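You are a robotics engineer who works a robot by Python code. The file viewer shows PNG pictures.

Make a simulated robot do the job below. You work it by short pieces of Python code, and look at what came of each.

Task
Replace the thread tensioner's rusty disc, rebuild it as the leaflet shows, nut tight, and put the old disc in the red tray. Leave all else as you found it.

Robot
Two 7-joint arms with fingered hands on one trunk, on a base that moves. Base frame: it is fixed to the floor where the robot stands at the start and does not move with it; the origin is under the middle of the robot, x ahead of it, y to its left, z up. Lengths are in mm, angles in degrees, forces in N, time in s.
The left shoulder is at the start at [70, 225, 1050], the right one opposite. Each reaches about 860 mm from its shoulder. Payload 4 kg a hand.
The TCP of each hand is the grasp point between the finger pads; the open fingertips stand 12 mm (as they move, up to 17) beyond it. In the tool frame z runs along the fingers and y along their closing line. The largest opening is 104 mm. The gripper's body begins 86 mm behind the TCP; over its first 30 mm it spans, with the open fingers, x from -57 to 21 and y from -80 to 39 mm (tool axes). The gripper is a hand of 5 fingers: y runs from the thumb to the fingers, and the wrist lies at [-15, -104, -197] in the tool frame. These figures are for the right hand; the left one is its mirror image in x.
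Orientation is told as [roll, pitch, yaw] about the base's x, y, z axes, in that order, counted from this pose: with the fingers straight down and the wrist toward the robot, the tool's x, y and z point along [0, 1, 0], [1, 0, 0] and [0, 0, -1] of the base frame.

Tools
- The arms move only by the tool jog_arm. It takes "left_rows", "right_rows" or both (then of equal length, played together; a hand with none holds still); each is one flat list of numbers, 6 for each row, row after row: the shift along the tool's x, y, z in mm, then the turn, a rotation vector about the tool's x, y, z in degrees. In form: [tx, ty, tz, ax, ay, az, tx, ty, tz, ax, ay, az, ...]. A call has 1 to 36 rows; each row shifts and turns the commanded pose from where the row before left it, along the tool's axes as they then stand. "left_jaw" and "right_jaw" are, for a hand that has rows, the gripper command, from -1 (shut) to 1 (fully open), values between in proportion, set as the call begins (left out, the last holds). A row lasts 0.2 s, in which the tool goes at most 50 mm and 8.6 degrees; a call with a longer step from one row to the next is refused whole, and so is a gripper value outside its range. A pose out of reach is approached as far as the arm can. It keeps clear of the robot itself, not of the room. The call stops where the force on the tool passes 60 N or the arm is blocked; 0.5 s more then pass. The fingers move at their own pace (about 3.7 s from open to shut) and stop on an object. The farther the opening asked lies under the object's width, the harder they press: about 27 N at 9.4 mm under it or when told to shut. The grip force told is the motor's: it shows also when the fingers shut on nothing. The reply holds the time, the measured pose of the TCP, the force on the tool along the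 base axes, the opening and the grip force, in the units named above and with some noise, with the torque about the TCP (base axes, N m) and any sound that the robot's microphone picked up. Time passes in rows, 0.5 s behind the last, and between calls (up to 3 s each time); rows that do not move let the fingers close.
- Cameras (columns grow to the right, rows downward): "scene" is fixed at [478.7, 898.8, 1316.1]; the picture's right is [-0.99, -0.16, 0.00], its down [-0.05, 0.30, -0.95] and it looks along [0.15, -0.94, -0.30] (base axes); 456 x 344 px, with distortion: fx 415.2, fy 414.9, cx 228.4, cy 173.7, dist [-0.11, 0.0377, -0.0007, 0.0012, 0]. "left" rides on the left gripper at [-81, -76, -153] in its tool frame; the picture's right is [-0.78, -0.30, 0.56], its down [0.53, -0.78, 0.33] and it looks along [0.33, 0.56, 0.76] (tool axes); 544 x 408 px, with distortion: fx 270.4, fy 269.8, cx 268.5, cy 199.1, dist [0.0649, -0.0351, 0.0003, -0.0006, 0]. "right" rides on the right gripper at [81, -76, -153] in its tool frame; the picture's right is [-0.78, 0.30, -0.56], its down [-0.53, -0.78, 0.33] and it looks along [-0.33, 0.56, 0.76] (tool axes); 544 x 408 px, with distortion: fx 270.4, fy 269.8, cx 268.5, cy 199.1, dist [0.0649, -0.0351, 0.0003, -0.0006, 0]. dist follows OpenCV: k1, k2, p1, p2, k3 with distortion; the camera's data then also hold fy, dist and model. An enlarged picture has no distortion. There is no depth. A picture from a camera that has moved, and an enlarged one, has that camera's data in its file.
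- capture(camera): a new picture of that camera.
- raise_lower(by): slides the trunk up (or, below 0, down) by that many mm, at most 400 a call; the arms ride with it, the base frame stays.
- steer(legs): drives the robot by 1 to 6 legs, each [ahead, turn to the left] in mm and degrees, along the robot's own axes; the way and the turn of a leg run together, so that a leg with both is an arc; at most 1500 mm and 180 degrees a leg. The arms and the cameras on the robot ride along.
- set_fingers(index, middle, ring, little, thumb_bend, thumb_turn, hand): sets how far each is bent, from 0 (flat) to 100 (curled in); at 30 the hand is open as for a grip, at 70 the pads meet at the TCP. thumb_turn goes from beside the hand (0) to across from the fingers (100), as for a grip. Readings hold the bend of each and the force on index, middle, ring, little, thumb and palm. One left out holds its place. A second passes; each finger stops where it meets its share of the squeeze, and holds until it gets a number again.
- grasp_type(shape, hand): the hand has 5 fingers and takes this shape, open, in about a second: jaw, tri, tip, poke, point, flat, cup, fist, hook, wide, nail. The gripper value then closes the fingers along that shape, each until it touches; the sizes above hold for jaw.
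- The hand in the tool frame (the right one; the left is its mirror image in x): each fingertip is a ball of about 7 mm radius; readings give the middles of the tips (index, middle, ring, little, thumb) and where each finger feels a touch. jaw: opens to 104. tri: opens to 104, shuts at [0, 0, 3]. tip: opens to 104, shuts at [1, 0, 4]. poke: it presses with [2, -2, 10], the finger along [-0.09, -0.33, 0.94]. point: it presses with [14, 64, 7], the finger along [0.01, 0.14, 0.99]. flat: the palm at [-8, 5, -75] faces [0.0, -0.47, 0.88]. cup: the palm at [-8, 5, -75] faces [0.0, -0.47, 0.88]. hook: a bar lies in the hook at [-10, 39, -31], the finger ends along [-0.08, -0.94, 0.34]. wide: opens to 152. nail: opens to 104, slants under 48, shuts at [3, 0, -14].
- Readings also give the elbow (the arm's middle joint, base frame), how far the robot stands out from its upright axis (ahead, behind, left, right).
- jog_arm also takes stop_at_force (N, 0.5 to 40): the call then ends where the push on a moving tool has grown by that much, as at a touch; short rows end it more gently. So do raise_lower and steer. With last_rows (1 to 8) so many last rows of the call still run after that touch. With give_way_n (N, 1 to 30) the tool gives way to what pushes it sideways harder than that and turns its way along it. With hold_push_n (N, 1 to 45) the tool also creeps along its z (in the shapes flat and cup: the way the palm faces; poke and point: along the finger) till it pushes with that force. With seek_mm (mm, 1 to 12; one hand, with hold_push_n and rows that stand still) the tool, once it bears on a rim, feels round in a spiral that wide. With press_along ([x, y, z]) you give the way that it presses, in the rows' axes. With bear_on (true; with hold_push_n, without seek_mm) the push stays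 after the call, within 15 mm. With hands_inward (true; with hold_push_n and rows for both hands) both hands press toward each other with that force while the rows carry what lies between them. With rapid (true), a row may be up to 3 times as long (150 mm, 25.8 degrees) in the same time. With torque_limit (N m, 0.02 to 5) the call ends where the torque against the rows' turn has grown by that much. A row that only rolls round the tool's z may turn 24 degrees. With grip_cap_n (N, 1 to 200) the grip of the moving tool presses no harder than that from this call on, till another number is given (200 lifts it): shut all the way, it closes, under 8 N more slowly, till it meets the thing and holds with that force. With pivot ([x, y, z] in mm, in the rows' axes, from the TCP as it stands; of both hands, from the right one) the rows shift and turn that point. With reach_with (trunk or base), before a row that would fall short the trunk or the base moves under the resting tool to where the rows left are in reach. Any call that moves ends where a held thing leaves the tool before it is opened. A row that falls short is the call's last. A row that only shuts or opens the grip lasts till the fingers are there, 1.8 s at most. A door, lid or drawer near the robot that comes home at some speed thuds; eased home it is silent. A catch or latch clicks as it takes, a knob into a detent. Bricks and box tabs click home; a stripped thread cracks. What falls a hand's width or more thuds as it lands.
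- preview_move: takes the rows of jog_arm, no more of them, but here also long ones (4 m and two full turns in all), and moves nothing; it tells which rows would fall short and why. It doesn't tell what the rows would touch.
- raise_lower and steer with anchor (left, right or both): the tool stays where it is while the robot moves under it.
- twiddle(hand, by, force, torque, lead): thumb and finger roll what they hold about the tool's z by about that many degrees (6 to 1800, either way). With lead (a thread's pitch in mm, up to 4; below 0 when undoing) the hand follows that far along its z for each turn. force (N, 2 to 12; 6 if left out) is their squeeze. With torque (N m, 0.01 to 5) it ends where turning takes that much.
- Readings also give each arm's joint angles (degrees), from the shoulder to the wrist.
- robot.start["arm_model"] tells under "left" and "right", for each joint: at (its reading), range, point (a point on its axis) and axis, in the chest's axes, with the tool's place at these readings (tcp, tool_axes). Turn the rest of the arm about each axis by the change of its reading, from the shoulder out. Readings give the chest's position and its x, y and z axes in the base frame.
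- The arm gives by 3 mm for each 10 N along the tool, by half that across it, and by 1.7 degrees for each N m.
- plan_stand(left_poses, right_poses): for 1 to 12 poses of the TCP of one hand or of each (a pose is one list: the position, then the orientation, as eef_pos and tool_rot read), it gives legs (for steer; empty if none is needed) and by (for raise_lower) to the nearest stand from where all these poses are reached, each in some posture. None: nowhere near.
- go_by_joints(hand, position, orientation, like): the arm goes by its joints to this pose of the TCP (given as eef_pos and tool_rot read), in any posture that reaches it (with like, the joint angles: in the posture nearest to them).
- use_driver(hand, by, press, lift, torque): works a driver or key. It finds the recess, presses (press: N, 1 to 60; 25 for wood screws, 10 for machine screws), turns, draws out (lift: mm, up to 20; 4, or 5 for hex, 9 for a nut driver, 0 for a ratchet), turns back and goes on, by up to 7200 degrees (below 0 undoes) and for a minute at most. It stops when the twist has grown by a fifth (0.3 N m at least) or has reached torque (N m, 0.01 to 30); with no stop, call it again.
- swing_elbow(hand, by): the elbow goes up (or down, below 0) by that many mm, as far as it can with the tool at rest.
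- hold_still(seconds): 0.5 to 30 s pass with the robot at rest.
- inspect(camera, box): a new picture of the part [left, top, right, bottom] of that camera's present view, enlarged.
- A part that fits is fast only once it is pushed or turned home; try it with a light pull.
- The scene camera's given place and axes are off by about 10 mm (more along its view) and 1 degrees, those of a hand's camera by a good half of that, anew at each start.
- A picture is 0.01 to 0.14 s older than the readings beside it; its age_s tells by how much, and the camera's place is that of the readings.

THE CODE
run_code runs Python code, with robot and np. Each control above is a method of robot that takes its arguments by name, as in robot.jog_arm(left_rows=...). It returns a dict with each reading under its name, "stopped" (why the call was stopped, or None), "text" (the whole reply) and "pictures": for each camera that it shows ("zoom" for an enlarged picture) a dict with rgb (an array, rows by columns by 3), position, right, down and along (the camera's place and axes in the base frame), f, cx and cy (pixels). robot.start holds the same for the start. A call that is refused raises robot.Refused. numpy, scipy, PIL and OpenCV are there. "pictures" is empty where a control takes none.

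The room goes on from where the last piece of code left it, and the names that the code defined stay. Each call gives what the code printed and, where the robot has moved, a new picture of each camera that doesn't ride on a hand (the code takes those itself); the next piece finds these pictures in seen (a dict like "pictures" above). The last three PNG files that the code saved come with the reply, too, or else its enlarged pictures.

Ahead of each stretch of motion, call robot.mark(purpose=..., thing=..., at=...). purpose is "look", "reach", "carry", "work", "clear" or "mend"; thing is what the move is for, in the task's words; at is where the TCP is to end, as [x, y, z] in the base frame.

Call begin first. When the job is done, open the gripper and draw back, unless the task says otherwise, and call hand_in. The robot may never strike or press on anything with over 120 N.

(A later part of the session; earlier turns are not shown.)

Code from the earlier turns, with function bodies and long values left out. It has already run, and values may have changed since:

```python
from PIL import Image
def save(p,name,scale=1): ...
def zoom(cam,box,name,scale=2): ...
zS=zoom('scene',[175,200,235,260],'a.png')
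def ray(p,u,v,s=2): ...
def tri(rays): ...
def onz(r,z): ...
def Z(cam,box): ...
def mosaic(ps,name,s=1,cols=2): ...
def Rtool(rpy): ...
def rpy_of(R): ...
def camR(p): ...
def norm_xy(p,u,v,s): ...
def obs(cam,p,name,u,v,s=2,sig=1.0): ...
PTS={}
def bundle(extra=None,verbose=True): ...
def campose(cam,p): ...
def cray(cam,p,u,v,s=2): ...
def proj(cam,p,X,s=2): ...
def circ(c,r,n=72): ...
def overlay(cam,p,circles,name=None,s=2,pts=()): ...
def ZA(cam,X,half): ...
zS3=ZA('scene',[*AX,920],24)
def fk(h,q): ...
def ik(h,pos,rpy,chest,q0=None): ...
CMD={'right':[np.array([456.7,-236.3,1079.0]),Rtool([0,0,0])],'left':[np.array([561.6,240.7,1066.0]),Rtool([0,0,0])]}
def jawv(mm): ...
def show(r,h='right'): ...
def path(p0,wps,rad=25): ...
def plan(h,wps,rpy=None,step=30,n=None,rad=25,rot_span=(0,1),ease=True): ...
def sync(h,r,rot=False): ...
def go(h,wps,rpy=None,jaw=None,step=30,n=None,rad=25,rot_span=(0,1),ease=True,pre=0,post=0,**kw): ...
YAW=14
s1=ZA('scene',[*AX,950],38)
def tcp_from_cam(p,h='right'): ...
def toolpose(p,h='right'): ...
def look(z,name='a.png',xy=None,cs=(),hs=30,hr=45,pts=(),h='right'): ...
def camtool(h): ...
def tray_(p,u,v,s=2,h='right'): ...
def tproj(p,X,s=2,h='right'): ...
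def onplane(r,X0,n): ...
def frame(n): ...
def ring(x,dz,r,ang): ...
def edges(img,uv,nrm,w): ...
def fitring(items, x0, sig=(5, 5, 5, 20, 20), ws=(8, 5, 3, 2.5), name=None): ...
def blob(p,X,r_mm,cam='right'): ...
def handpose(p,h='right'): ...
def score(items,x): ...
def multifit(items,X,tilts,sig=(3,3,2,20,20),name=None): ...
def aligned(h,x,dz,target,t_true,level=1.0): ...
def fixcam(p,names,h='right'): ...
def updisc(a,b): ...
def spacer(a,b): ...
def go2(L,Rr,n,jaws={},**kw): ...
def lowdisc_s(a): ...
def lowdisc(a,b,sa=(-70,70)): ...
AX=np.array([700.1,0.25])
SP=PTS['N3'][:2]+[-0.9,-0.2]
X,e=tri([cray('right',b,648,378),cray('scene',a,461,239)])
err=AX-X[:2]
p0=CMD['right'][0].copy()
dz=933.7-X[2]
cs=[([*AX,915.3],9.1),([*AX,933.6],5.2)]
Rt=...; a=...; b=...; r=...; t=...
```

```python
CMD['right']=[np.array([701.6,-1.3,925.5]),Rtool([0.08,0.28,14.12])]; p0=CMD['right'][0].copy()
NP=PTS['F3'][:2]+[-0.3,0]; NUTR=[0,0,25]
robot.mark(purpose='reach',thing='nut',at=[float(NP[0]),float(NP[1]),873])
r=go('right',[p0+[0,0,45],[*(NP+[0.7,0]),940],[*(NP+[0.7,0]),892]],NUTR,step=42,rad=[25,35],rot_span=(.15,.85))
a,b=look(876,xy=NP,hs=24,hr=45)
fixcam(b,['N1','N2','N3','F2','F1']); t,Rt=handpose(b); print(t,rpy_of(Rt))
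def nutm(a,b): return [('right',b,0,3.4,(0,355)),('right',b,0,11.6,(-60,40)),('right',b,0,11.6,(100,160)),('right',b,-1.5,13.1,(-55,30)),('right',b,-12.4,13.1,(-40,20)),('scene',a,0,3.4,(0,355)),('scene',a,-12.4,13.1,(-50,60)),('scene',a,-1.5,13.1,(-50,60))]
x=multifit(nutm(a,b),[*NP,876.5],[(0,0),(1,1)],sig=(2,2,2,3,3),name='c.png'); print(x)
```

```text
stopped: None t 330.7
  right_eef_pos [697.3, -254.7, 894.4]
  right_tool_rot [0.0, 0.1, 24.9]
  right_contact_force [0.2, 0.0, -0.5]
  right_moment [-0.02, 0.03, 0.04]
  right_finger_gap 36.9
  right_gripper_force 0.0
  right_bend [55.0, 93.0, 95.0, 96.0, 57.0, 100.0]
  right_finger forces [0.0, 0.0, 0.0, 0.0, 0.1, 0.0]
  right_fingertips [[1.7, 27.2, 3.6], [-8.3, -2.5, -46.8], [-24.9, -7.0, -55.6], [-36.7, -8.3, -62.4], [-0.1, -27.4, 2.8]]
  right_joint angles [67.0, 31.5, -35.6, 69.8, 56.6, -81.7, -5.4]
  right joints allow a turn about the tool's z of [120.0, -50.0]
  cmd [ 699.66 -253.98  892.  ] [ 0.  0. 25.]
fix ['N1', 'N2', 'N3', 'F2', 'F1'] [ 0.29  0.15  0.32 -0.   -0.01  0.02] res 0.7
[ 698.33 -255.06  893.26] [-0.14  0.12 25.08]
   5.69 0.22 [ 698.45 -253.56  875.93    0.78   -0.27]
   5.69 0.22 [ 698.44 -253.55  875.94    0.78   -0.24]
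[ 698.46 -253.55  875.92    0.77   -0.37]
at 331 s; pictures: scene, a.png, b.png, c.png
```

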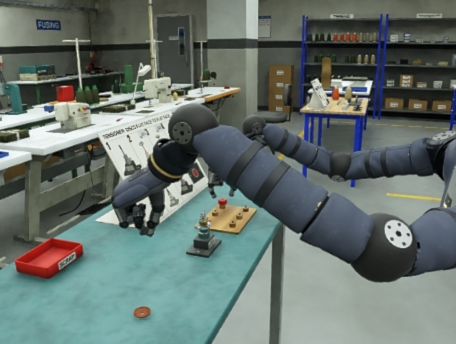

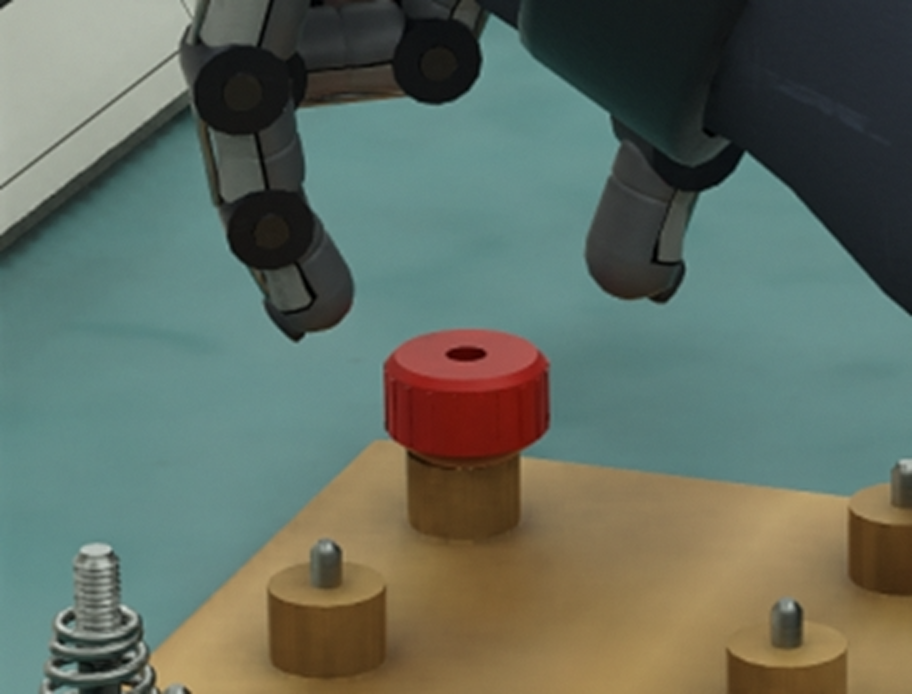

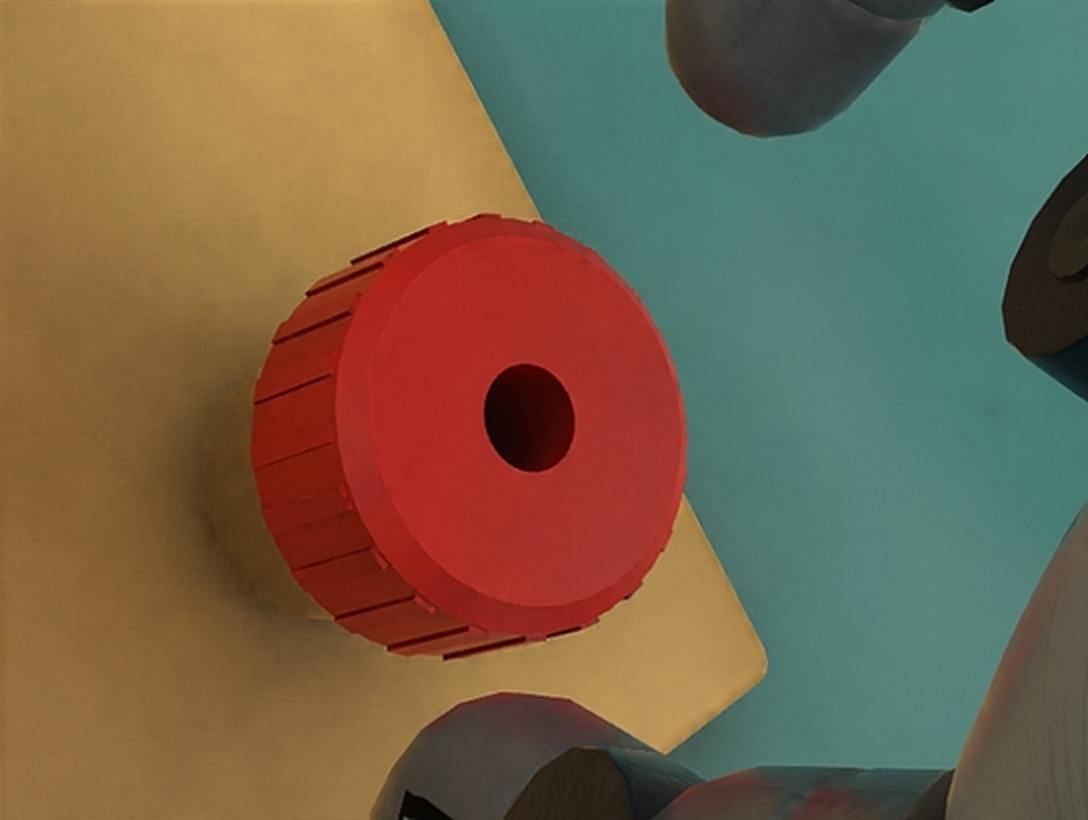

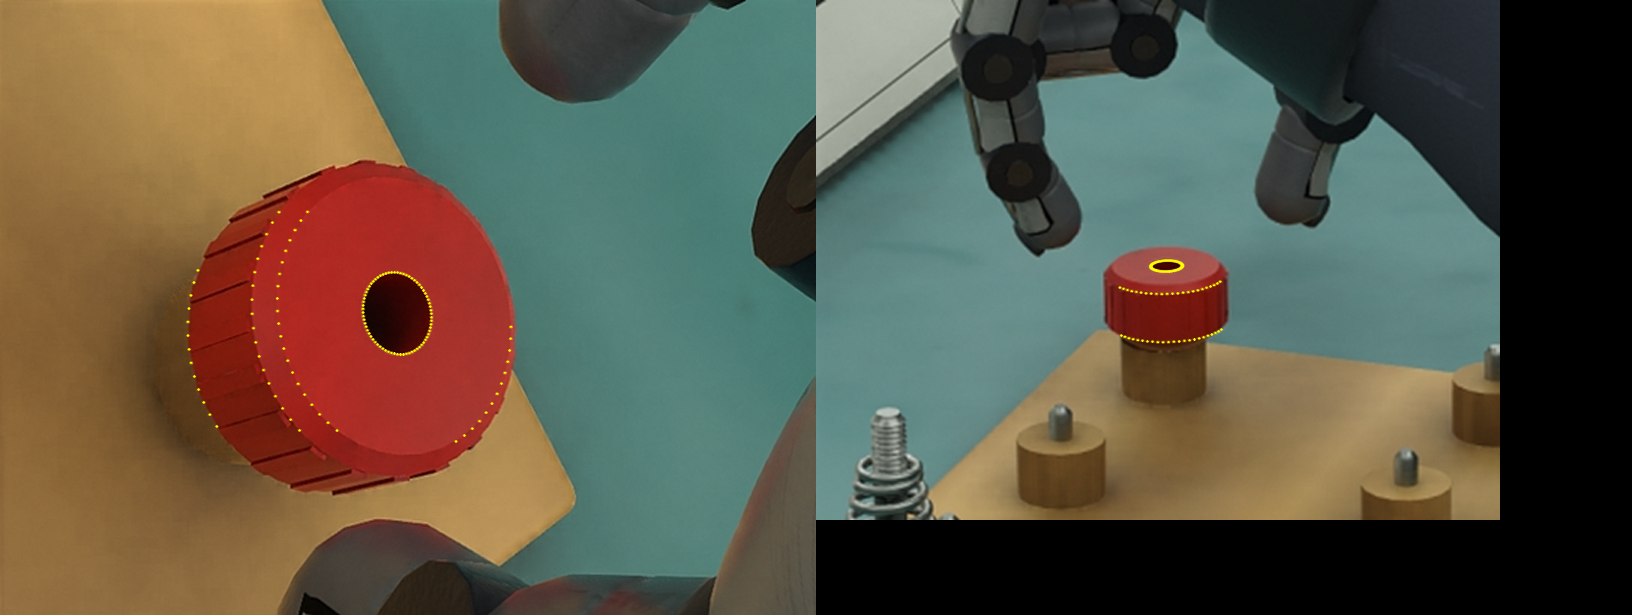

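```python
CMD['right'][0]=t.copy(); M=np.array([0.6,-0.6,3.4]); xn=x.copy()
r=go('right',xn[:3]+[0,0,-6.8]-Rt@M,n=4,jaw=33)
r=robot.jog_arm(right_rows=[0.]*6*2,right_jaw=-1,grip_cap_n=5); show(r)
a,b=look(872,xy=NP,hs=24,hr=45)
fixcam(b,['N1','N2','N3','F2','F1']); t,Rt=handpose(b); print(t,rpy_of(Rt))
x=multifit(nutm(a,b),xn[:3],[(0,0),(1,1)],sig=(2,2,2,5,5)); print(x); qn=Rt.T@(x[:3]-t); print(qn)
if min(r['right_finger forces'][0],r['right_finger forces'][4])>2:
    p0=CMD['right'][0].copy(); tgt=np.array([*AX,964.5])-(x[:3]-p0)+[-1,-0.8,0.8]
    robot.mark(purpose='carry',thing='nut',at=[float(tgt[0]),float(tgt[1]),952])
    r=go('right',[p0+[0,0,90],tgt+[0,0,24],tgt],step=36,rad=[60,16])
    a,b=look(954,hs=24,hr=50)
    fixcam(b,['s+','s-','N1','F2','F1']); t,Rt=handpose(b); print(t,rpy_of(Rt))
    x=multifit(nutm(a,b),t+Rt@qn,[(0,0),(0,3),(0,-3),(3,0),(-3,0)],name='c.png'); print(x,ring(x,-16.3,0,[0]),Rt.T@(x[:3]-t))
```

```text
stopped: None t 332.0
  right_eef_pos [699.5, -253.5, 872.7]
  right_tool_rot [-0.1, 0.1, 24.9]
  right_contact_force [-0.1, 0.0, -0.4]
  right_moment [-0.02, -0.01, -0.02]
  right_finger_gap 34.1
  right_gripper_force 0.1
  right_bend [57.0, 93.0, 95.0, 96.0, 57.0, 100.0]
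  right_finger forces [0.0, 0.0, 0.1, 0.0, 0.0, 0.1]
  right_fingertips [[-0.1, 24.1, 4.0], [-8.4, -4.0, -46.9], [-24.9, -7.0, -55.6], [-36.2, -7.9, -62.3], [-0.6, -24.1, 3.2]]
  right_joint angles [64.9, 31.3, -35.8, 69.8, 55.9, -79.6, -5.6]
  right joints allow a turn about the tool's z of [120.0, -50.0]
  cmd [ 699.26 -253.83  872.52] [ 0.  0. 25.]
stopped: None t 333.5
  right_eef_pos [699.7, -253.5, 873.1]
  right_tool_rot [0.0, 0.1, 24.9]
  right_contact_force [0.3, 0.5, 1.7]
  right_mean force [0.08, -0.08, 0.07]
  right_moment [-0.05, 0.02, 0.0]
  right_finger_gap 20.2
  right_gripper_force 5.1
  right_bend [61.0, 97.0, 99.0, 100.0, 61.0, 100.0]
  right_finger forces [4.4, 0.0, 0.0, 0.0, 4.1, 0.0]
  right_fingertips [[-0.2, 17.4, 4.0], [-8.2, -2.4, -53.5], [-25.4, -7.3, -62.1], [-36.8, -8.7, -67.1], [-0.2, -19.3, 2.2]]
  right_touch [[-0.4, 12.0, 4.1], None, None, None, [0.8, -13.6, 3.0]]
  right_joint angles [64.9, 31.3, -35.8, 69.7, 55.9, -79.6, -5.7]
  right joints allow a turn about the tool's z of [120.0, -50.0]
  cmd [ 699.26 -253.83  872.52] [ 0.  0. 25.]
fix ['N1', 'N2', 'N3', 'F2', 'F1'] [ 0.4  -0.47 -1.71 -0.03  0.01  0.03] res 1.0
[ 699.62 -253.14  871.75] [-0.07  0.04 25.02]
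   5.05 0.24 [ 698.96 -252.86  876.02    1.15   -0.27]
   5.05 0.25 [ 698.96 -252.86  876.02    1.16   -0.27]
[ 698.98 -252.87  875.99    1.13   -0.3 ]
[ 0.51 -0.47 -4.25]
stopped: None t 336.8
  right_eef_pos [698.6, 0.0, 961.6]
  right_tool_rot [-0.1, 0.2, 24.9]
  right_contact_force [-0.2, -0.4, -0.3]
  right_moment [0.0, 0.02, -0.01]
  right_finger_gap 19.8
  right_gripper_force 4.9
  right_bend [61.0, 100.0, 100.0, 100.0, 61.0, 100.0]
  right_finger forces [4.2, 0.0, 0.0, 0.1, 4.2, 0.1]
  right_fingertips [[-0.2, 17.4, 4.0], [-7.5, -2.6, -57.0], [-24.7, -6.2, -64.1], [-37.2, -6.6, -69.3], [0.8, -18.9, 2.8]]
  right_touch [[-0.4, 13.2, 4.5], None, None, None, [1.1, -13.2, 3.1]]
  right_joint angles [80.8, 3.2, -45.6, 59.0, 45.0, -84.8, 15.1]
  right joints allow a turn about the tool's z of [70.0, -50.0]
  cmd [699.38  -1.51 961.83] [ 0.  0. 25.]
fix ['s+', 's-', 'F1'] [ 0.25  0.09 -0.35  0.02 -0.   -0.02] res 0.8
[700.14   0.62 960.77] [-0.09  0.08 24.96]
   5.35 0.24 [699.82   0.82 964.4    1.7    0.09]
   5.35 0.25 [699.82   0.82 964.4    1.72   0.1 ]
   5.35 0.25 [699.82   0.82 964.4    1.71   0.11]
[699.82   0.81 964.39   1.69   0.12] [[699.34   0.78 948.1 ]] [ 0.3  -0.21 -3.63]
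at 337 s; pictures: scene, a.png, b.png, c.png
```

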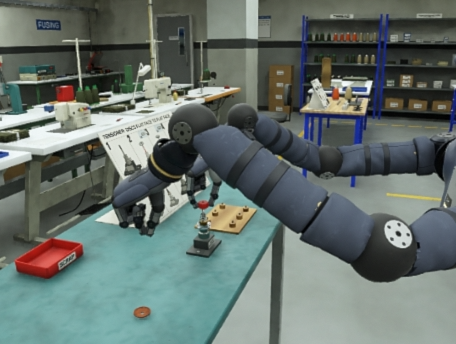

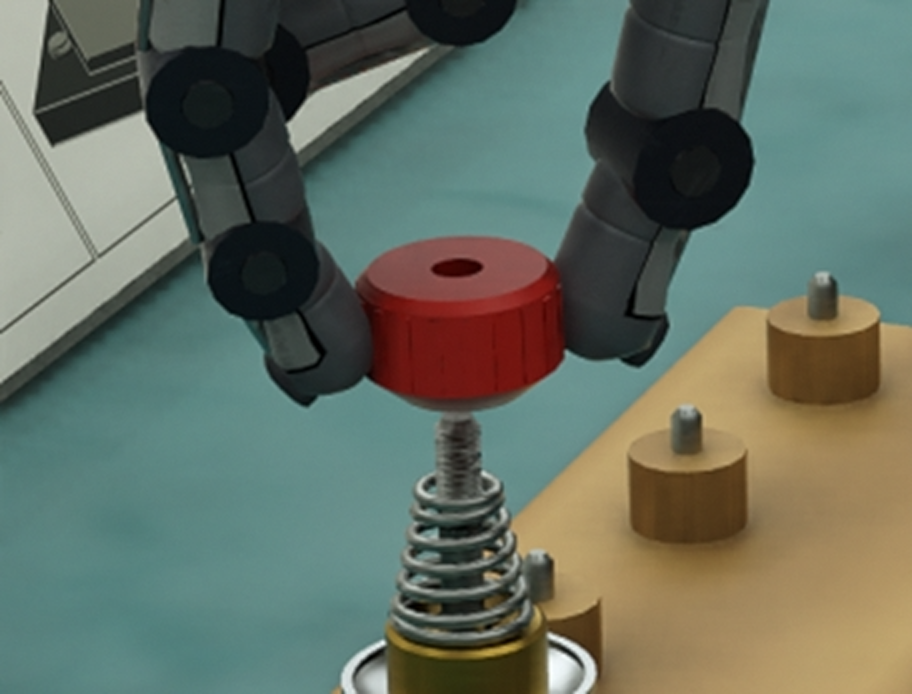

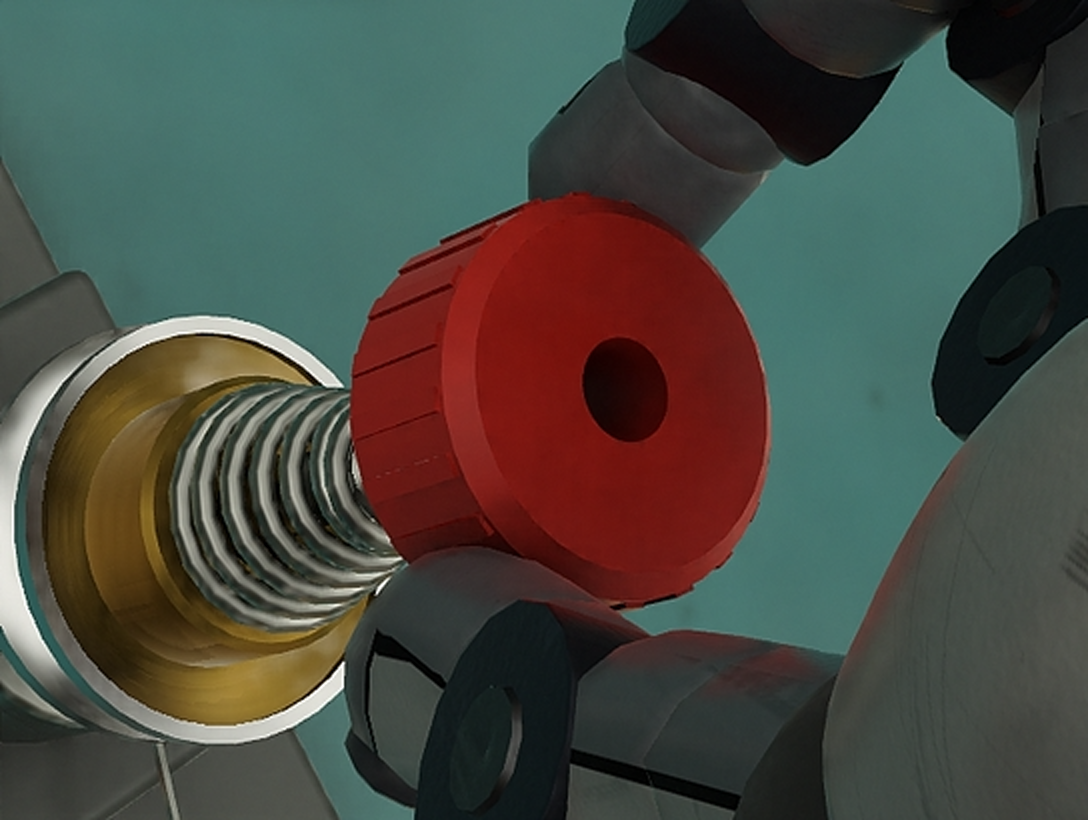

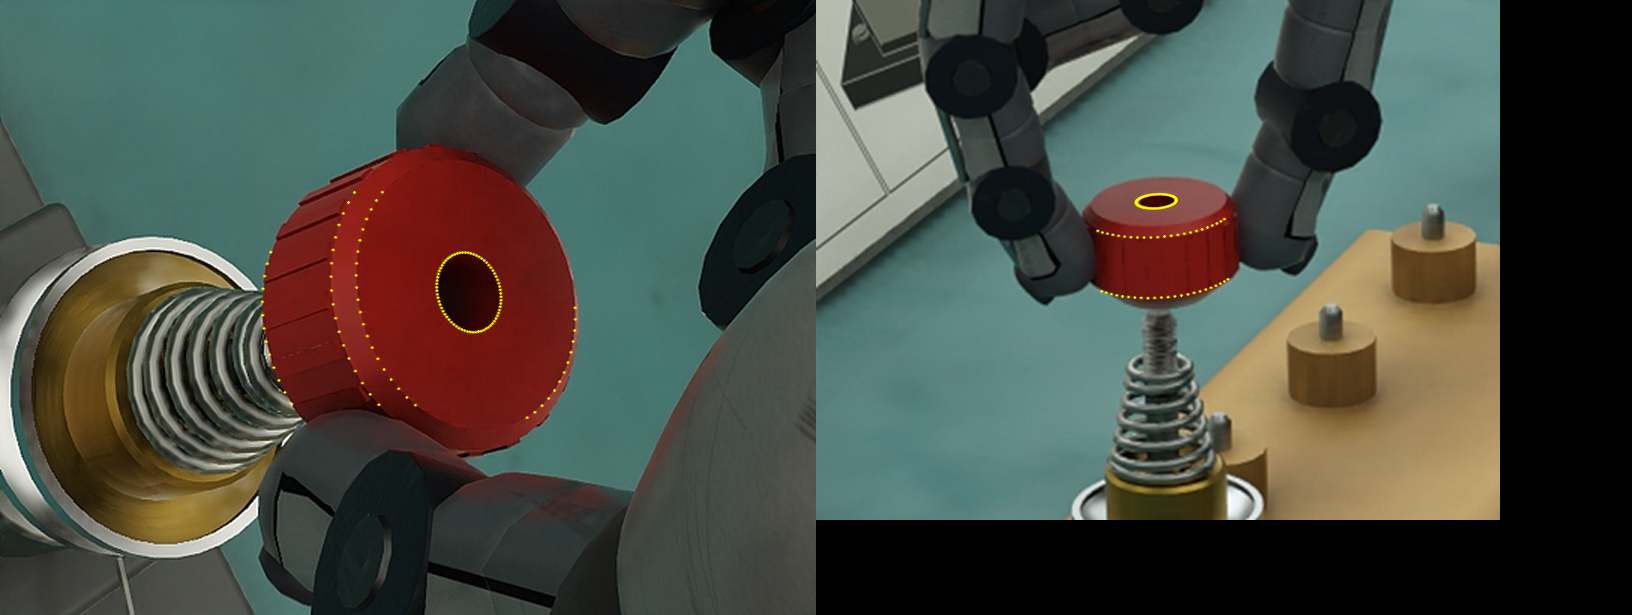

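```python
p0=CMD['right'][0].copy(); qn=Rt.T@(x[:3]-t)
r=go('right',[p0+[0.8,-0.55,-2],p0+[0.8,-0.55,-12.5]],n=9,rad=.5,ease=False,stop_at_force=2.5)
def nutlook(z0=None):
    global a,b,t,Rt,x
    a,b=look(940,hs=26,hr=50)
    fixcam(b,['s+','s-','N1','F2','F1']); t,Rt=handpose(b); print('hand',t,rpy_of(Rt))
    best=None
    for z in (np.arange(949,959,1.5) if z0 is None else z0):
        xx,e=fitring(nutm(a,b),[*AX,z,0,0],(2,2,2,6,6)); sc=score(nutm(a,b),xx)
        if best is None or sc>best[0]: best=(sc,xx)
    x,e=fitring(nutm(a,b),best[1],(2,2,2,6,6),ws=(2.5,2),name='c.png'); print('nut',x,e,'in tool',Rt.T@(x[:3]-t))
nutlook()
```

```text
stopped: stopped in row 9 (right hand): the force on the tool changed by as much as was asked; the commanded pose now lies on the row's line, as far along as the tool got t 339.4
  right_eef_pos [700.5, -1.3, 952.0]
  right_tool_rot [0.0, 0.1, 25.0]
  right_contact_force [0.6, 1.3, 2.1]
  right_moment [-0.01, -0.01, -0.01]
  right_finger_gap 19.8
  right_gripper_force 4.8
  right_bend [61.0, 100.0, 100.0, 100.0, 62.0, 100.0]
  right_finger forces [4.9, 0.0, 0.0, 0.0, 4.3, 0.0]
  right_fingertips [[-0.2, 17.4, 4.0], [-7.5, -2.6, -57.0], [-24.7, -6.2, -64.1], [-37.2, -6.6, -69.3], [0.8, -18.9, 2.8]]
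  right_touch [[0.2, 12.5, 5.2], None, None, None, [1.2, -13.0, 3.6]]
  right_joint angles [80.3, 4.0, -47.1, 59.4, 46.0, -83.5, 15.5]
  right joints allow a turn about the tool's z of [70.0, -50.0]
  stopped in row 9 (right hand) the force on the tool changed by as much as was asked; the commanded pose now lies on the row's line, as far along as the tool got
  cmd [700.5  -1.3 952. ] [ 0.  0. 25.]
fix ['s+', 's-', 'F1'] [-0.06  1.74 -1.26  0.06  0.01 -0.  ] res 1.2
hand [701.3   -0.45 950.54] [-0.11  0.03 24.99]
nut [700.41   0.28 954.69   0.81  -0.33] 0.25 in tool [ 1.03 -0.49 -4.15]
at 339 s; pictures: scene, a.png, b.png, c.png
```

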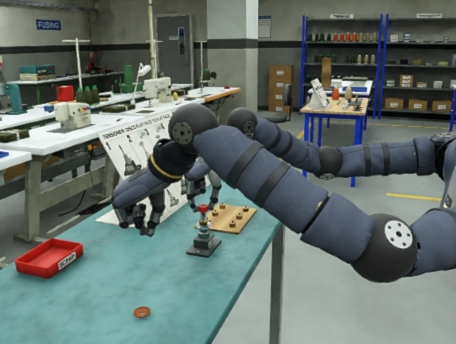

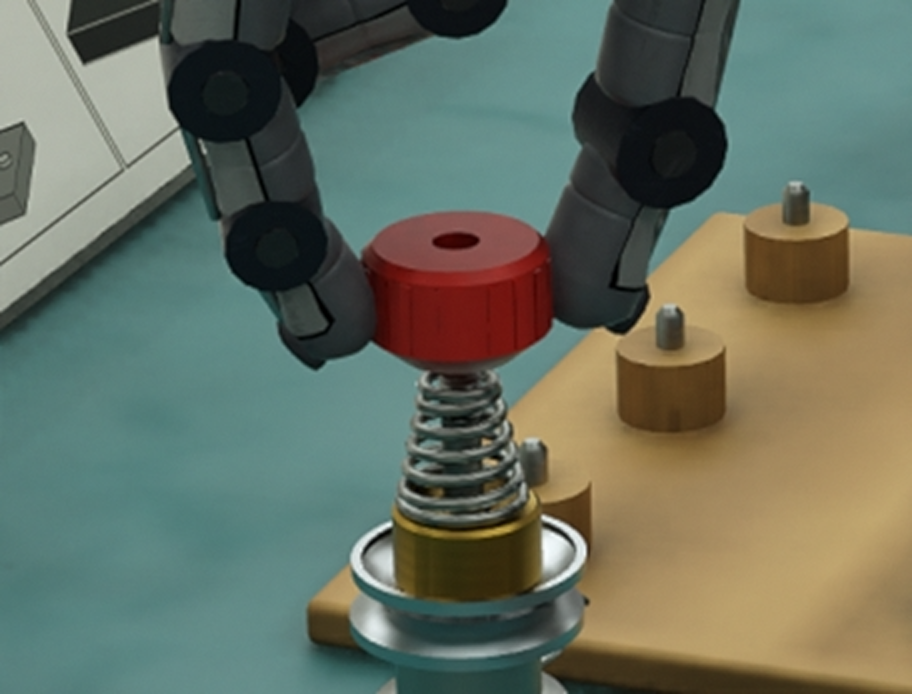

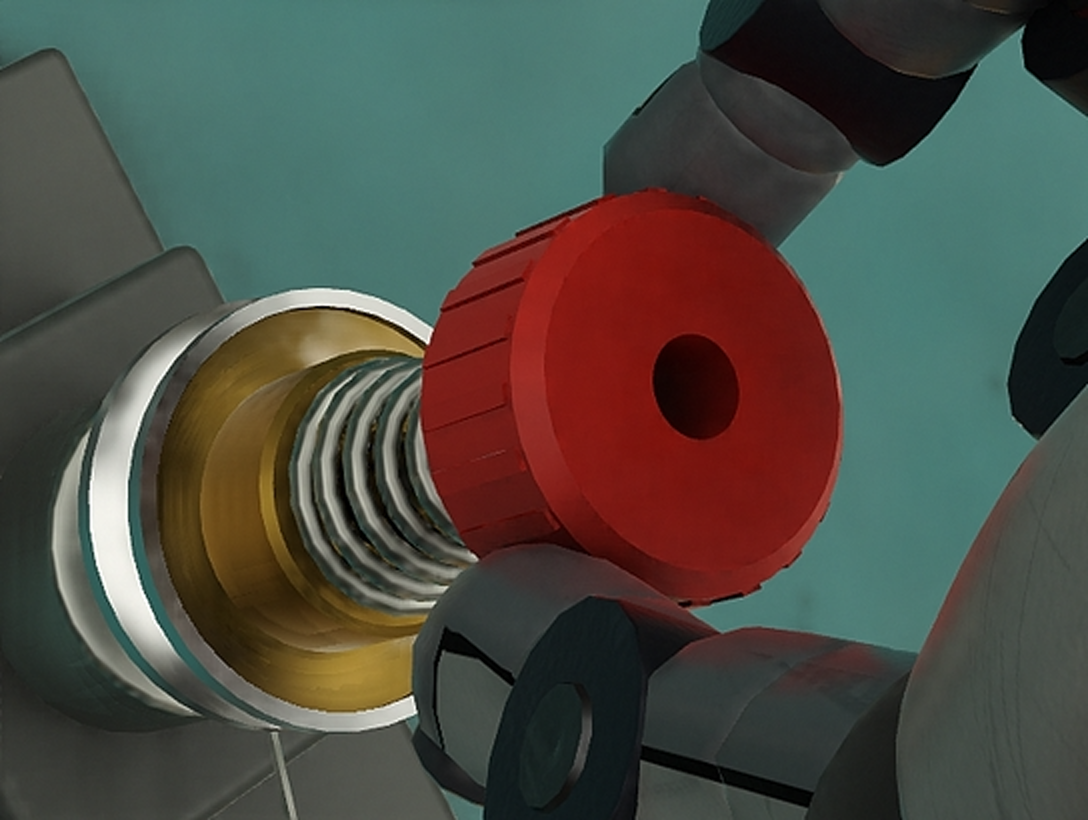

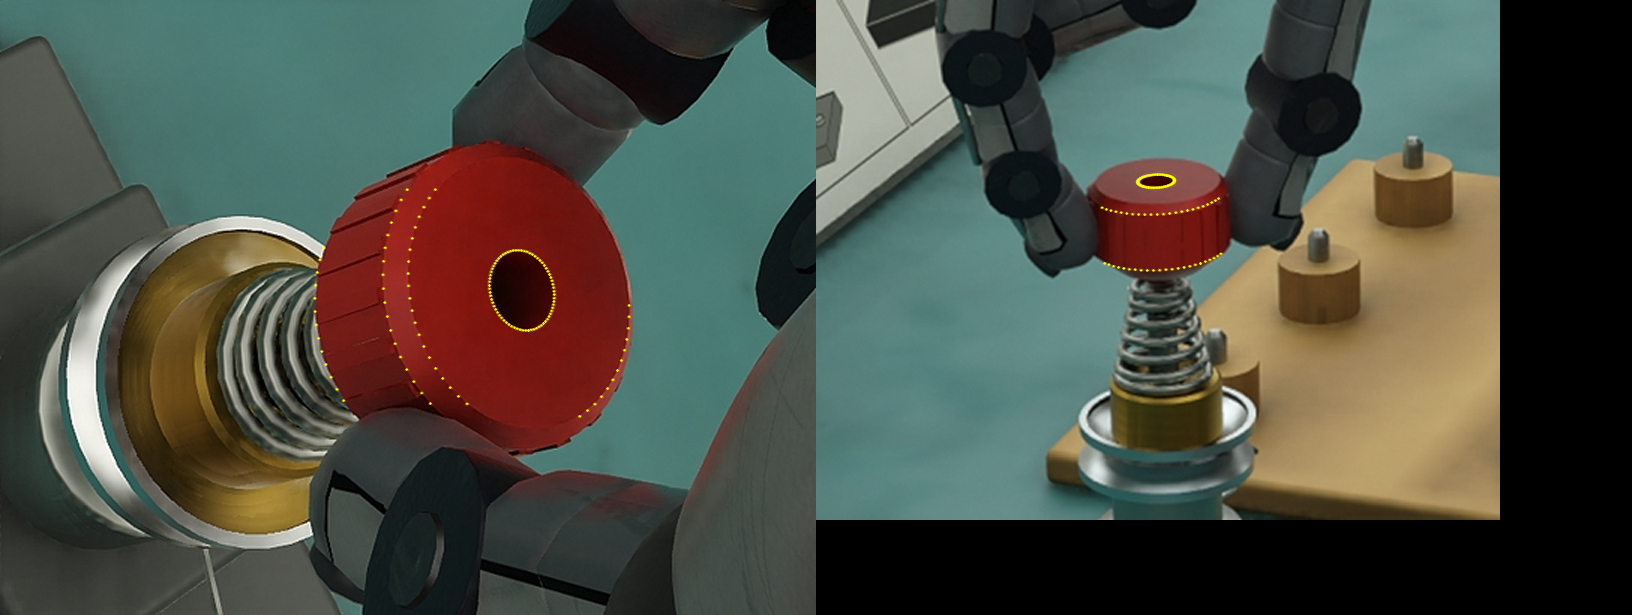

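```python
robot.mark(purpose='work',thing='nut',at=[700.8,0,947])
r=robot.twiddle(hand='right',by=720,lead=1.0,force=5); show(r)
nutlook()
```

```text
stopped: None t 373.5
  right_eef_pos [701.2, -1.1, 949.1]
  right_tool_rot [0.0, 0.2, 25.0]
  right_contact_force [-0.1, 0.1, 0.0]
  right_moment [0.0, 0.02, 0.01]
  right_finger_gap 27.0
  right_gripper_force 0.0
  right_bend [59.0, 95.0, 96.0, 98.0, 62.0, 100.0]
  right_finger forces [0.0, 0.1, 0.0, 0.1, 0.0, 0.0]
  right_fingertips [[6.2, 20.3, 4.4], [-8.2, -3.3, -49.7], [-24.0, -7.0, -57.4], [-35.9, -6.7, -63.9], [-5.2, -22.0, 3.0]]
  right_joint angles [80.0, 4.1, -47.2, 59.5, 45.9, -83.3, 15.5]
  fingers rolled 720.0
  strokes 17
  cmd [700.5  -1.3 952. ] [ 0.  0. 25.]
fix ['s+', 's-', 'F1'] [-0.24  0.37 -0.35  0.02  0.01 -0.02] res 0.7
hand [701.8   -1.44 947.7 ] [-0.03  0.07 24.96]
nut [700.53   0.14 951.83   0.6   -0.29] 0.25 in tool [ 1.97 -0.48 -4.14]
at 374 s; pictures: scene, a.png, b.png, c.png
```

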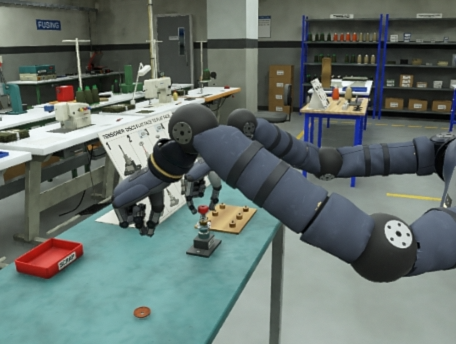

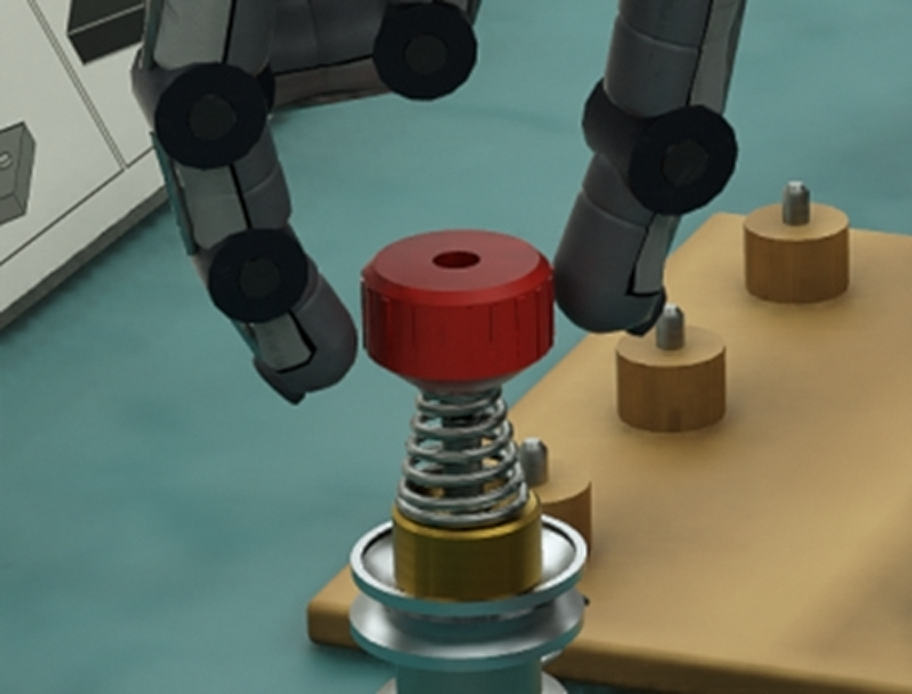

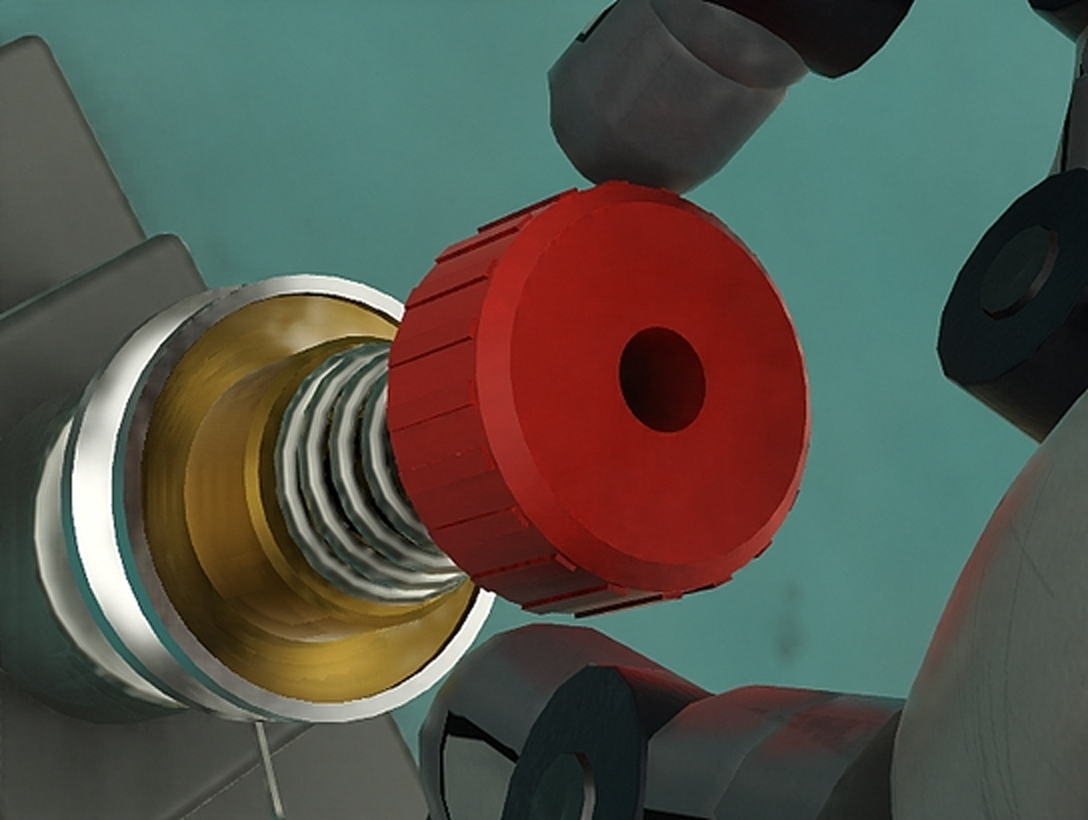

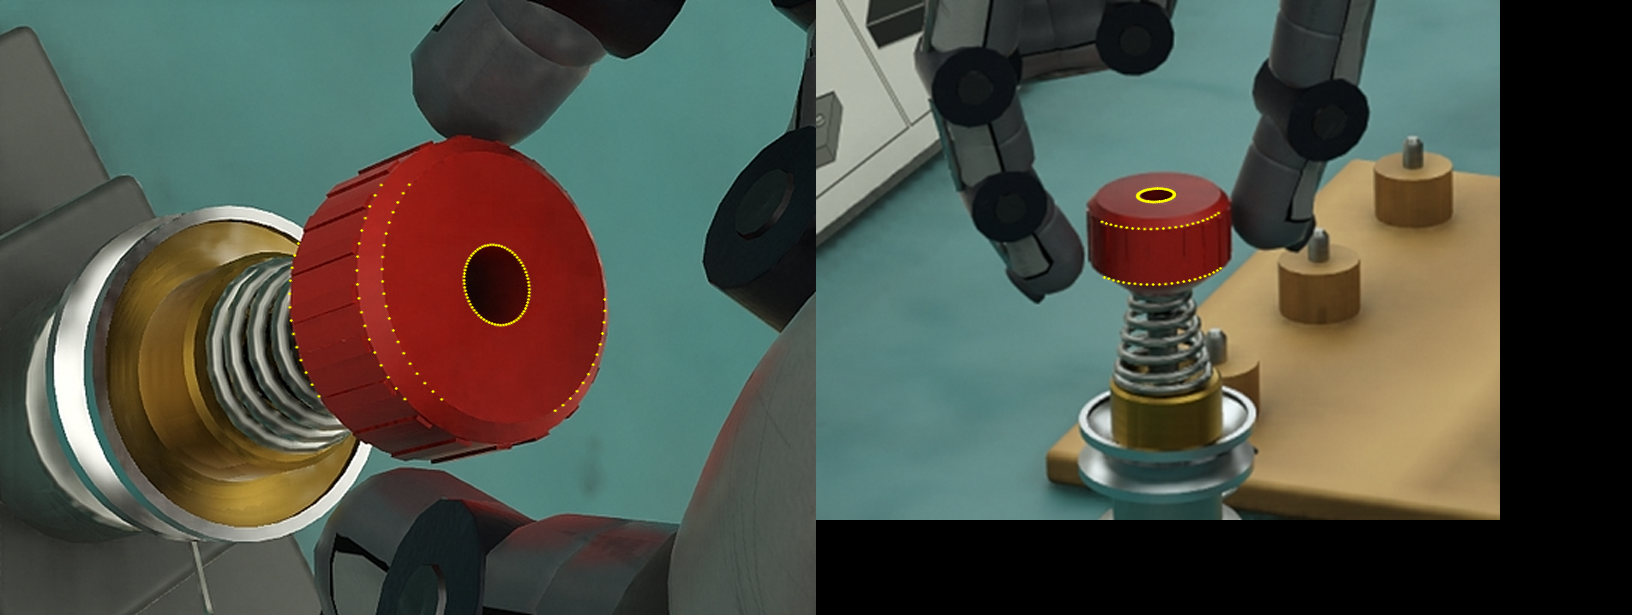

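```python
r=robot.jog_arm(right_rows=[1.5,0.,-0.3,0.,0.,0.],grip_cap_n=200); show(r)
r=robot.twiddle(hand='right',by=540,lead=1.0,force=8); show(r)
nutlook()
def nutz(p):
    it=[('scene',p,0,3.4,(0,355)),('scene',p,-12.4,13.1,(-70,60)),('scene',p,-1.5,13.1,(-70,30)),('scene',p,0,11.6,(-70,30)),('scene',p,0,11.6,(170,240))]
    return fitring(it,[700.4,0.1,950.75,0,0],(1,.001,2,.001,.001),ws=(5,3,3,3))[0]
print('start',nutz(zS3),nutz(s1),nutz(zS))
print('now',[nutz(ZA('scene',[*AX,920],24)) for i in range(3)])
```

```text
stopped: None t 374.3
  right_eef_pos [699.8, 0.9, 948.5]
  right_tool_rot [0.0, 0.2, 25.0]
  right_contact_force [0.7, 0.4, -0.2]
  right_moment [0.0, 0.02, 0.01]
  right_finger_gap 28.2
  right_gripper_force 0.1
  right_bend [57.0, 93.0, 95.0, 96.0, 59.0, 100.0]
  right_finger forces [0.1, 0.1, 0.0, 0.0, 0.0, 0.0]
  right_fingertips [[0.8, 23.1, 4.5], [-8.6, -2.7, -48.2], [-25.2, -6.9, -55.2], [-35.9, -7.9, -62.6], [-0.6, -24.3, 2.7]]
  right_joint angles [80.0, 4.0, -47.2, 59.5, 45.8, -83.3, 15.7]
  right joints allow a turn about the tool's z of [70.0, -50.0]
  cmd [700.5  -1.3 952. ] [ 0.  0. 25.]
stopped: None t 427.0
  right_eef_pos [703.8, -1.6, 945.1]
  right_tool_rot [0.5, 0.2, 33.0]
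  right_contact_force [-0.8, 0.1, 0.8]
  right_mean force [0.08, -0.26, 0.18]
  right_moment [0.01, 0.02, 0.01]
  right_finger_gap 34.0
  right_gripper_force 0.0
  right_bend [57.0, 93.0, 96.0, 97.0, 57.0, 100.0]
  right_finger forces [0.1, 0.0, 0.0, 0.1, 0.0, 0.0]
  right_fingertips [[0.0, 22.8, 4.0], [-8.5, -2.8, -48.4], [-25.3, -7.8, -56.0], [-36.8, -7.9, -62.7], [-0.6, -24.3, 2.7]]
  right_joint angles [78.6, 2.8, -41.5, 56.5, 47.2, -83.1, 4.0]
  fingers rolled 540.0
  strokes 14
  cmd [700.5  -1.3 952. ] [ 0.  0. 25.]
fix ['s+', 's-', 'F1'] [-0.76 -0.21 -0.54  0.02  0.02 -0.05] res 1.3
hand [703.72  -2.45 944.88] [ 0.53  0.1  33.09]
nut [700.35   0.29 950.61   0.77  -0.28] 0.24 in tool [ 4.19 -1.34 -5.69]
start [700.17   0.1  950.71  -0.    -0.  ] [700.18   0.1  950.68   0.    -0.  ] [700.19   0.1  950.83  -0.    -0.  ]
now [array([700.18,   0.1 , 950.61,   0.  ,  -0.  ]), array([700.18,   0.1 , 950.61,   0.  ,  -0.  ]), array([700.18,   0.1 , 950.61,   0.  ,  -0.  ])]
at 427 s; pictures: scene, a.png, b.png, c.png
```

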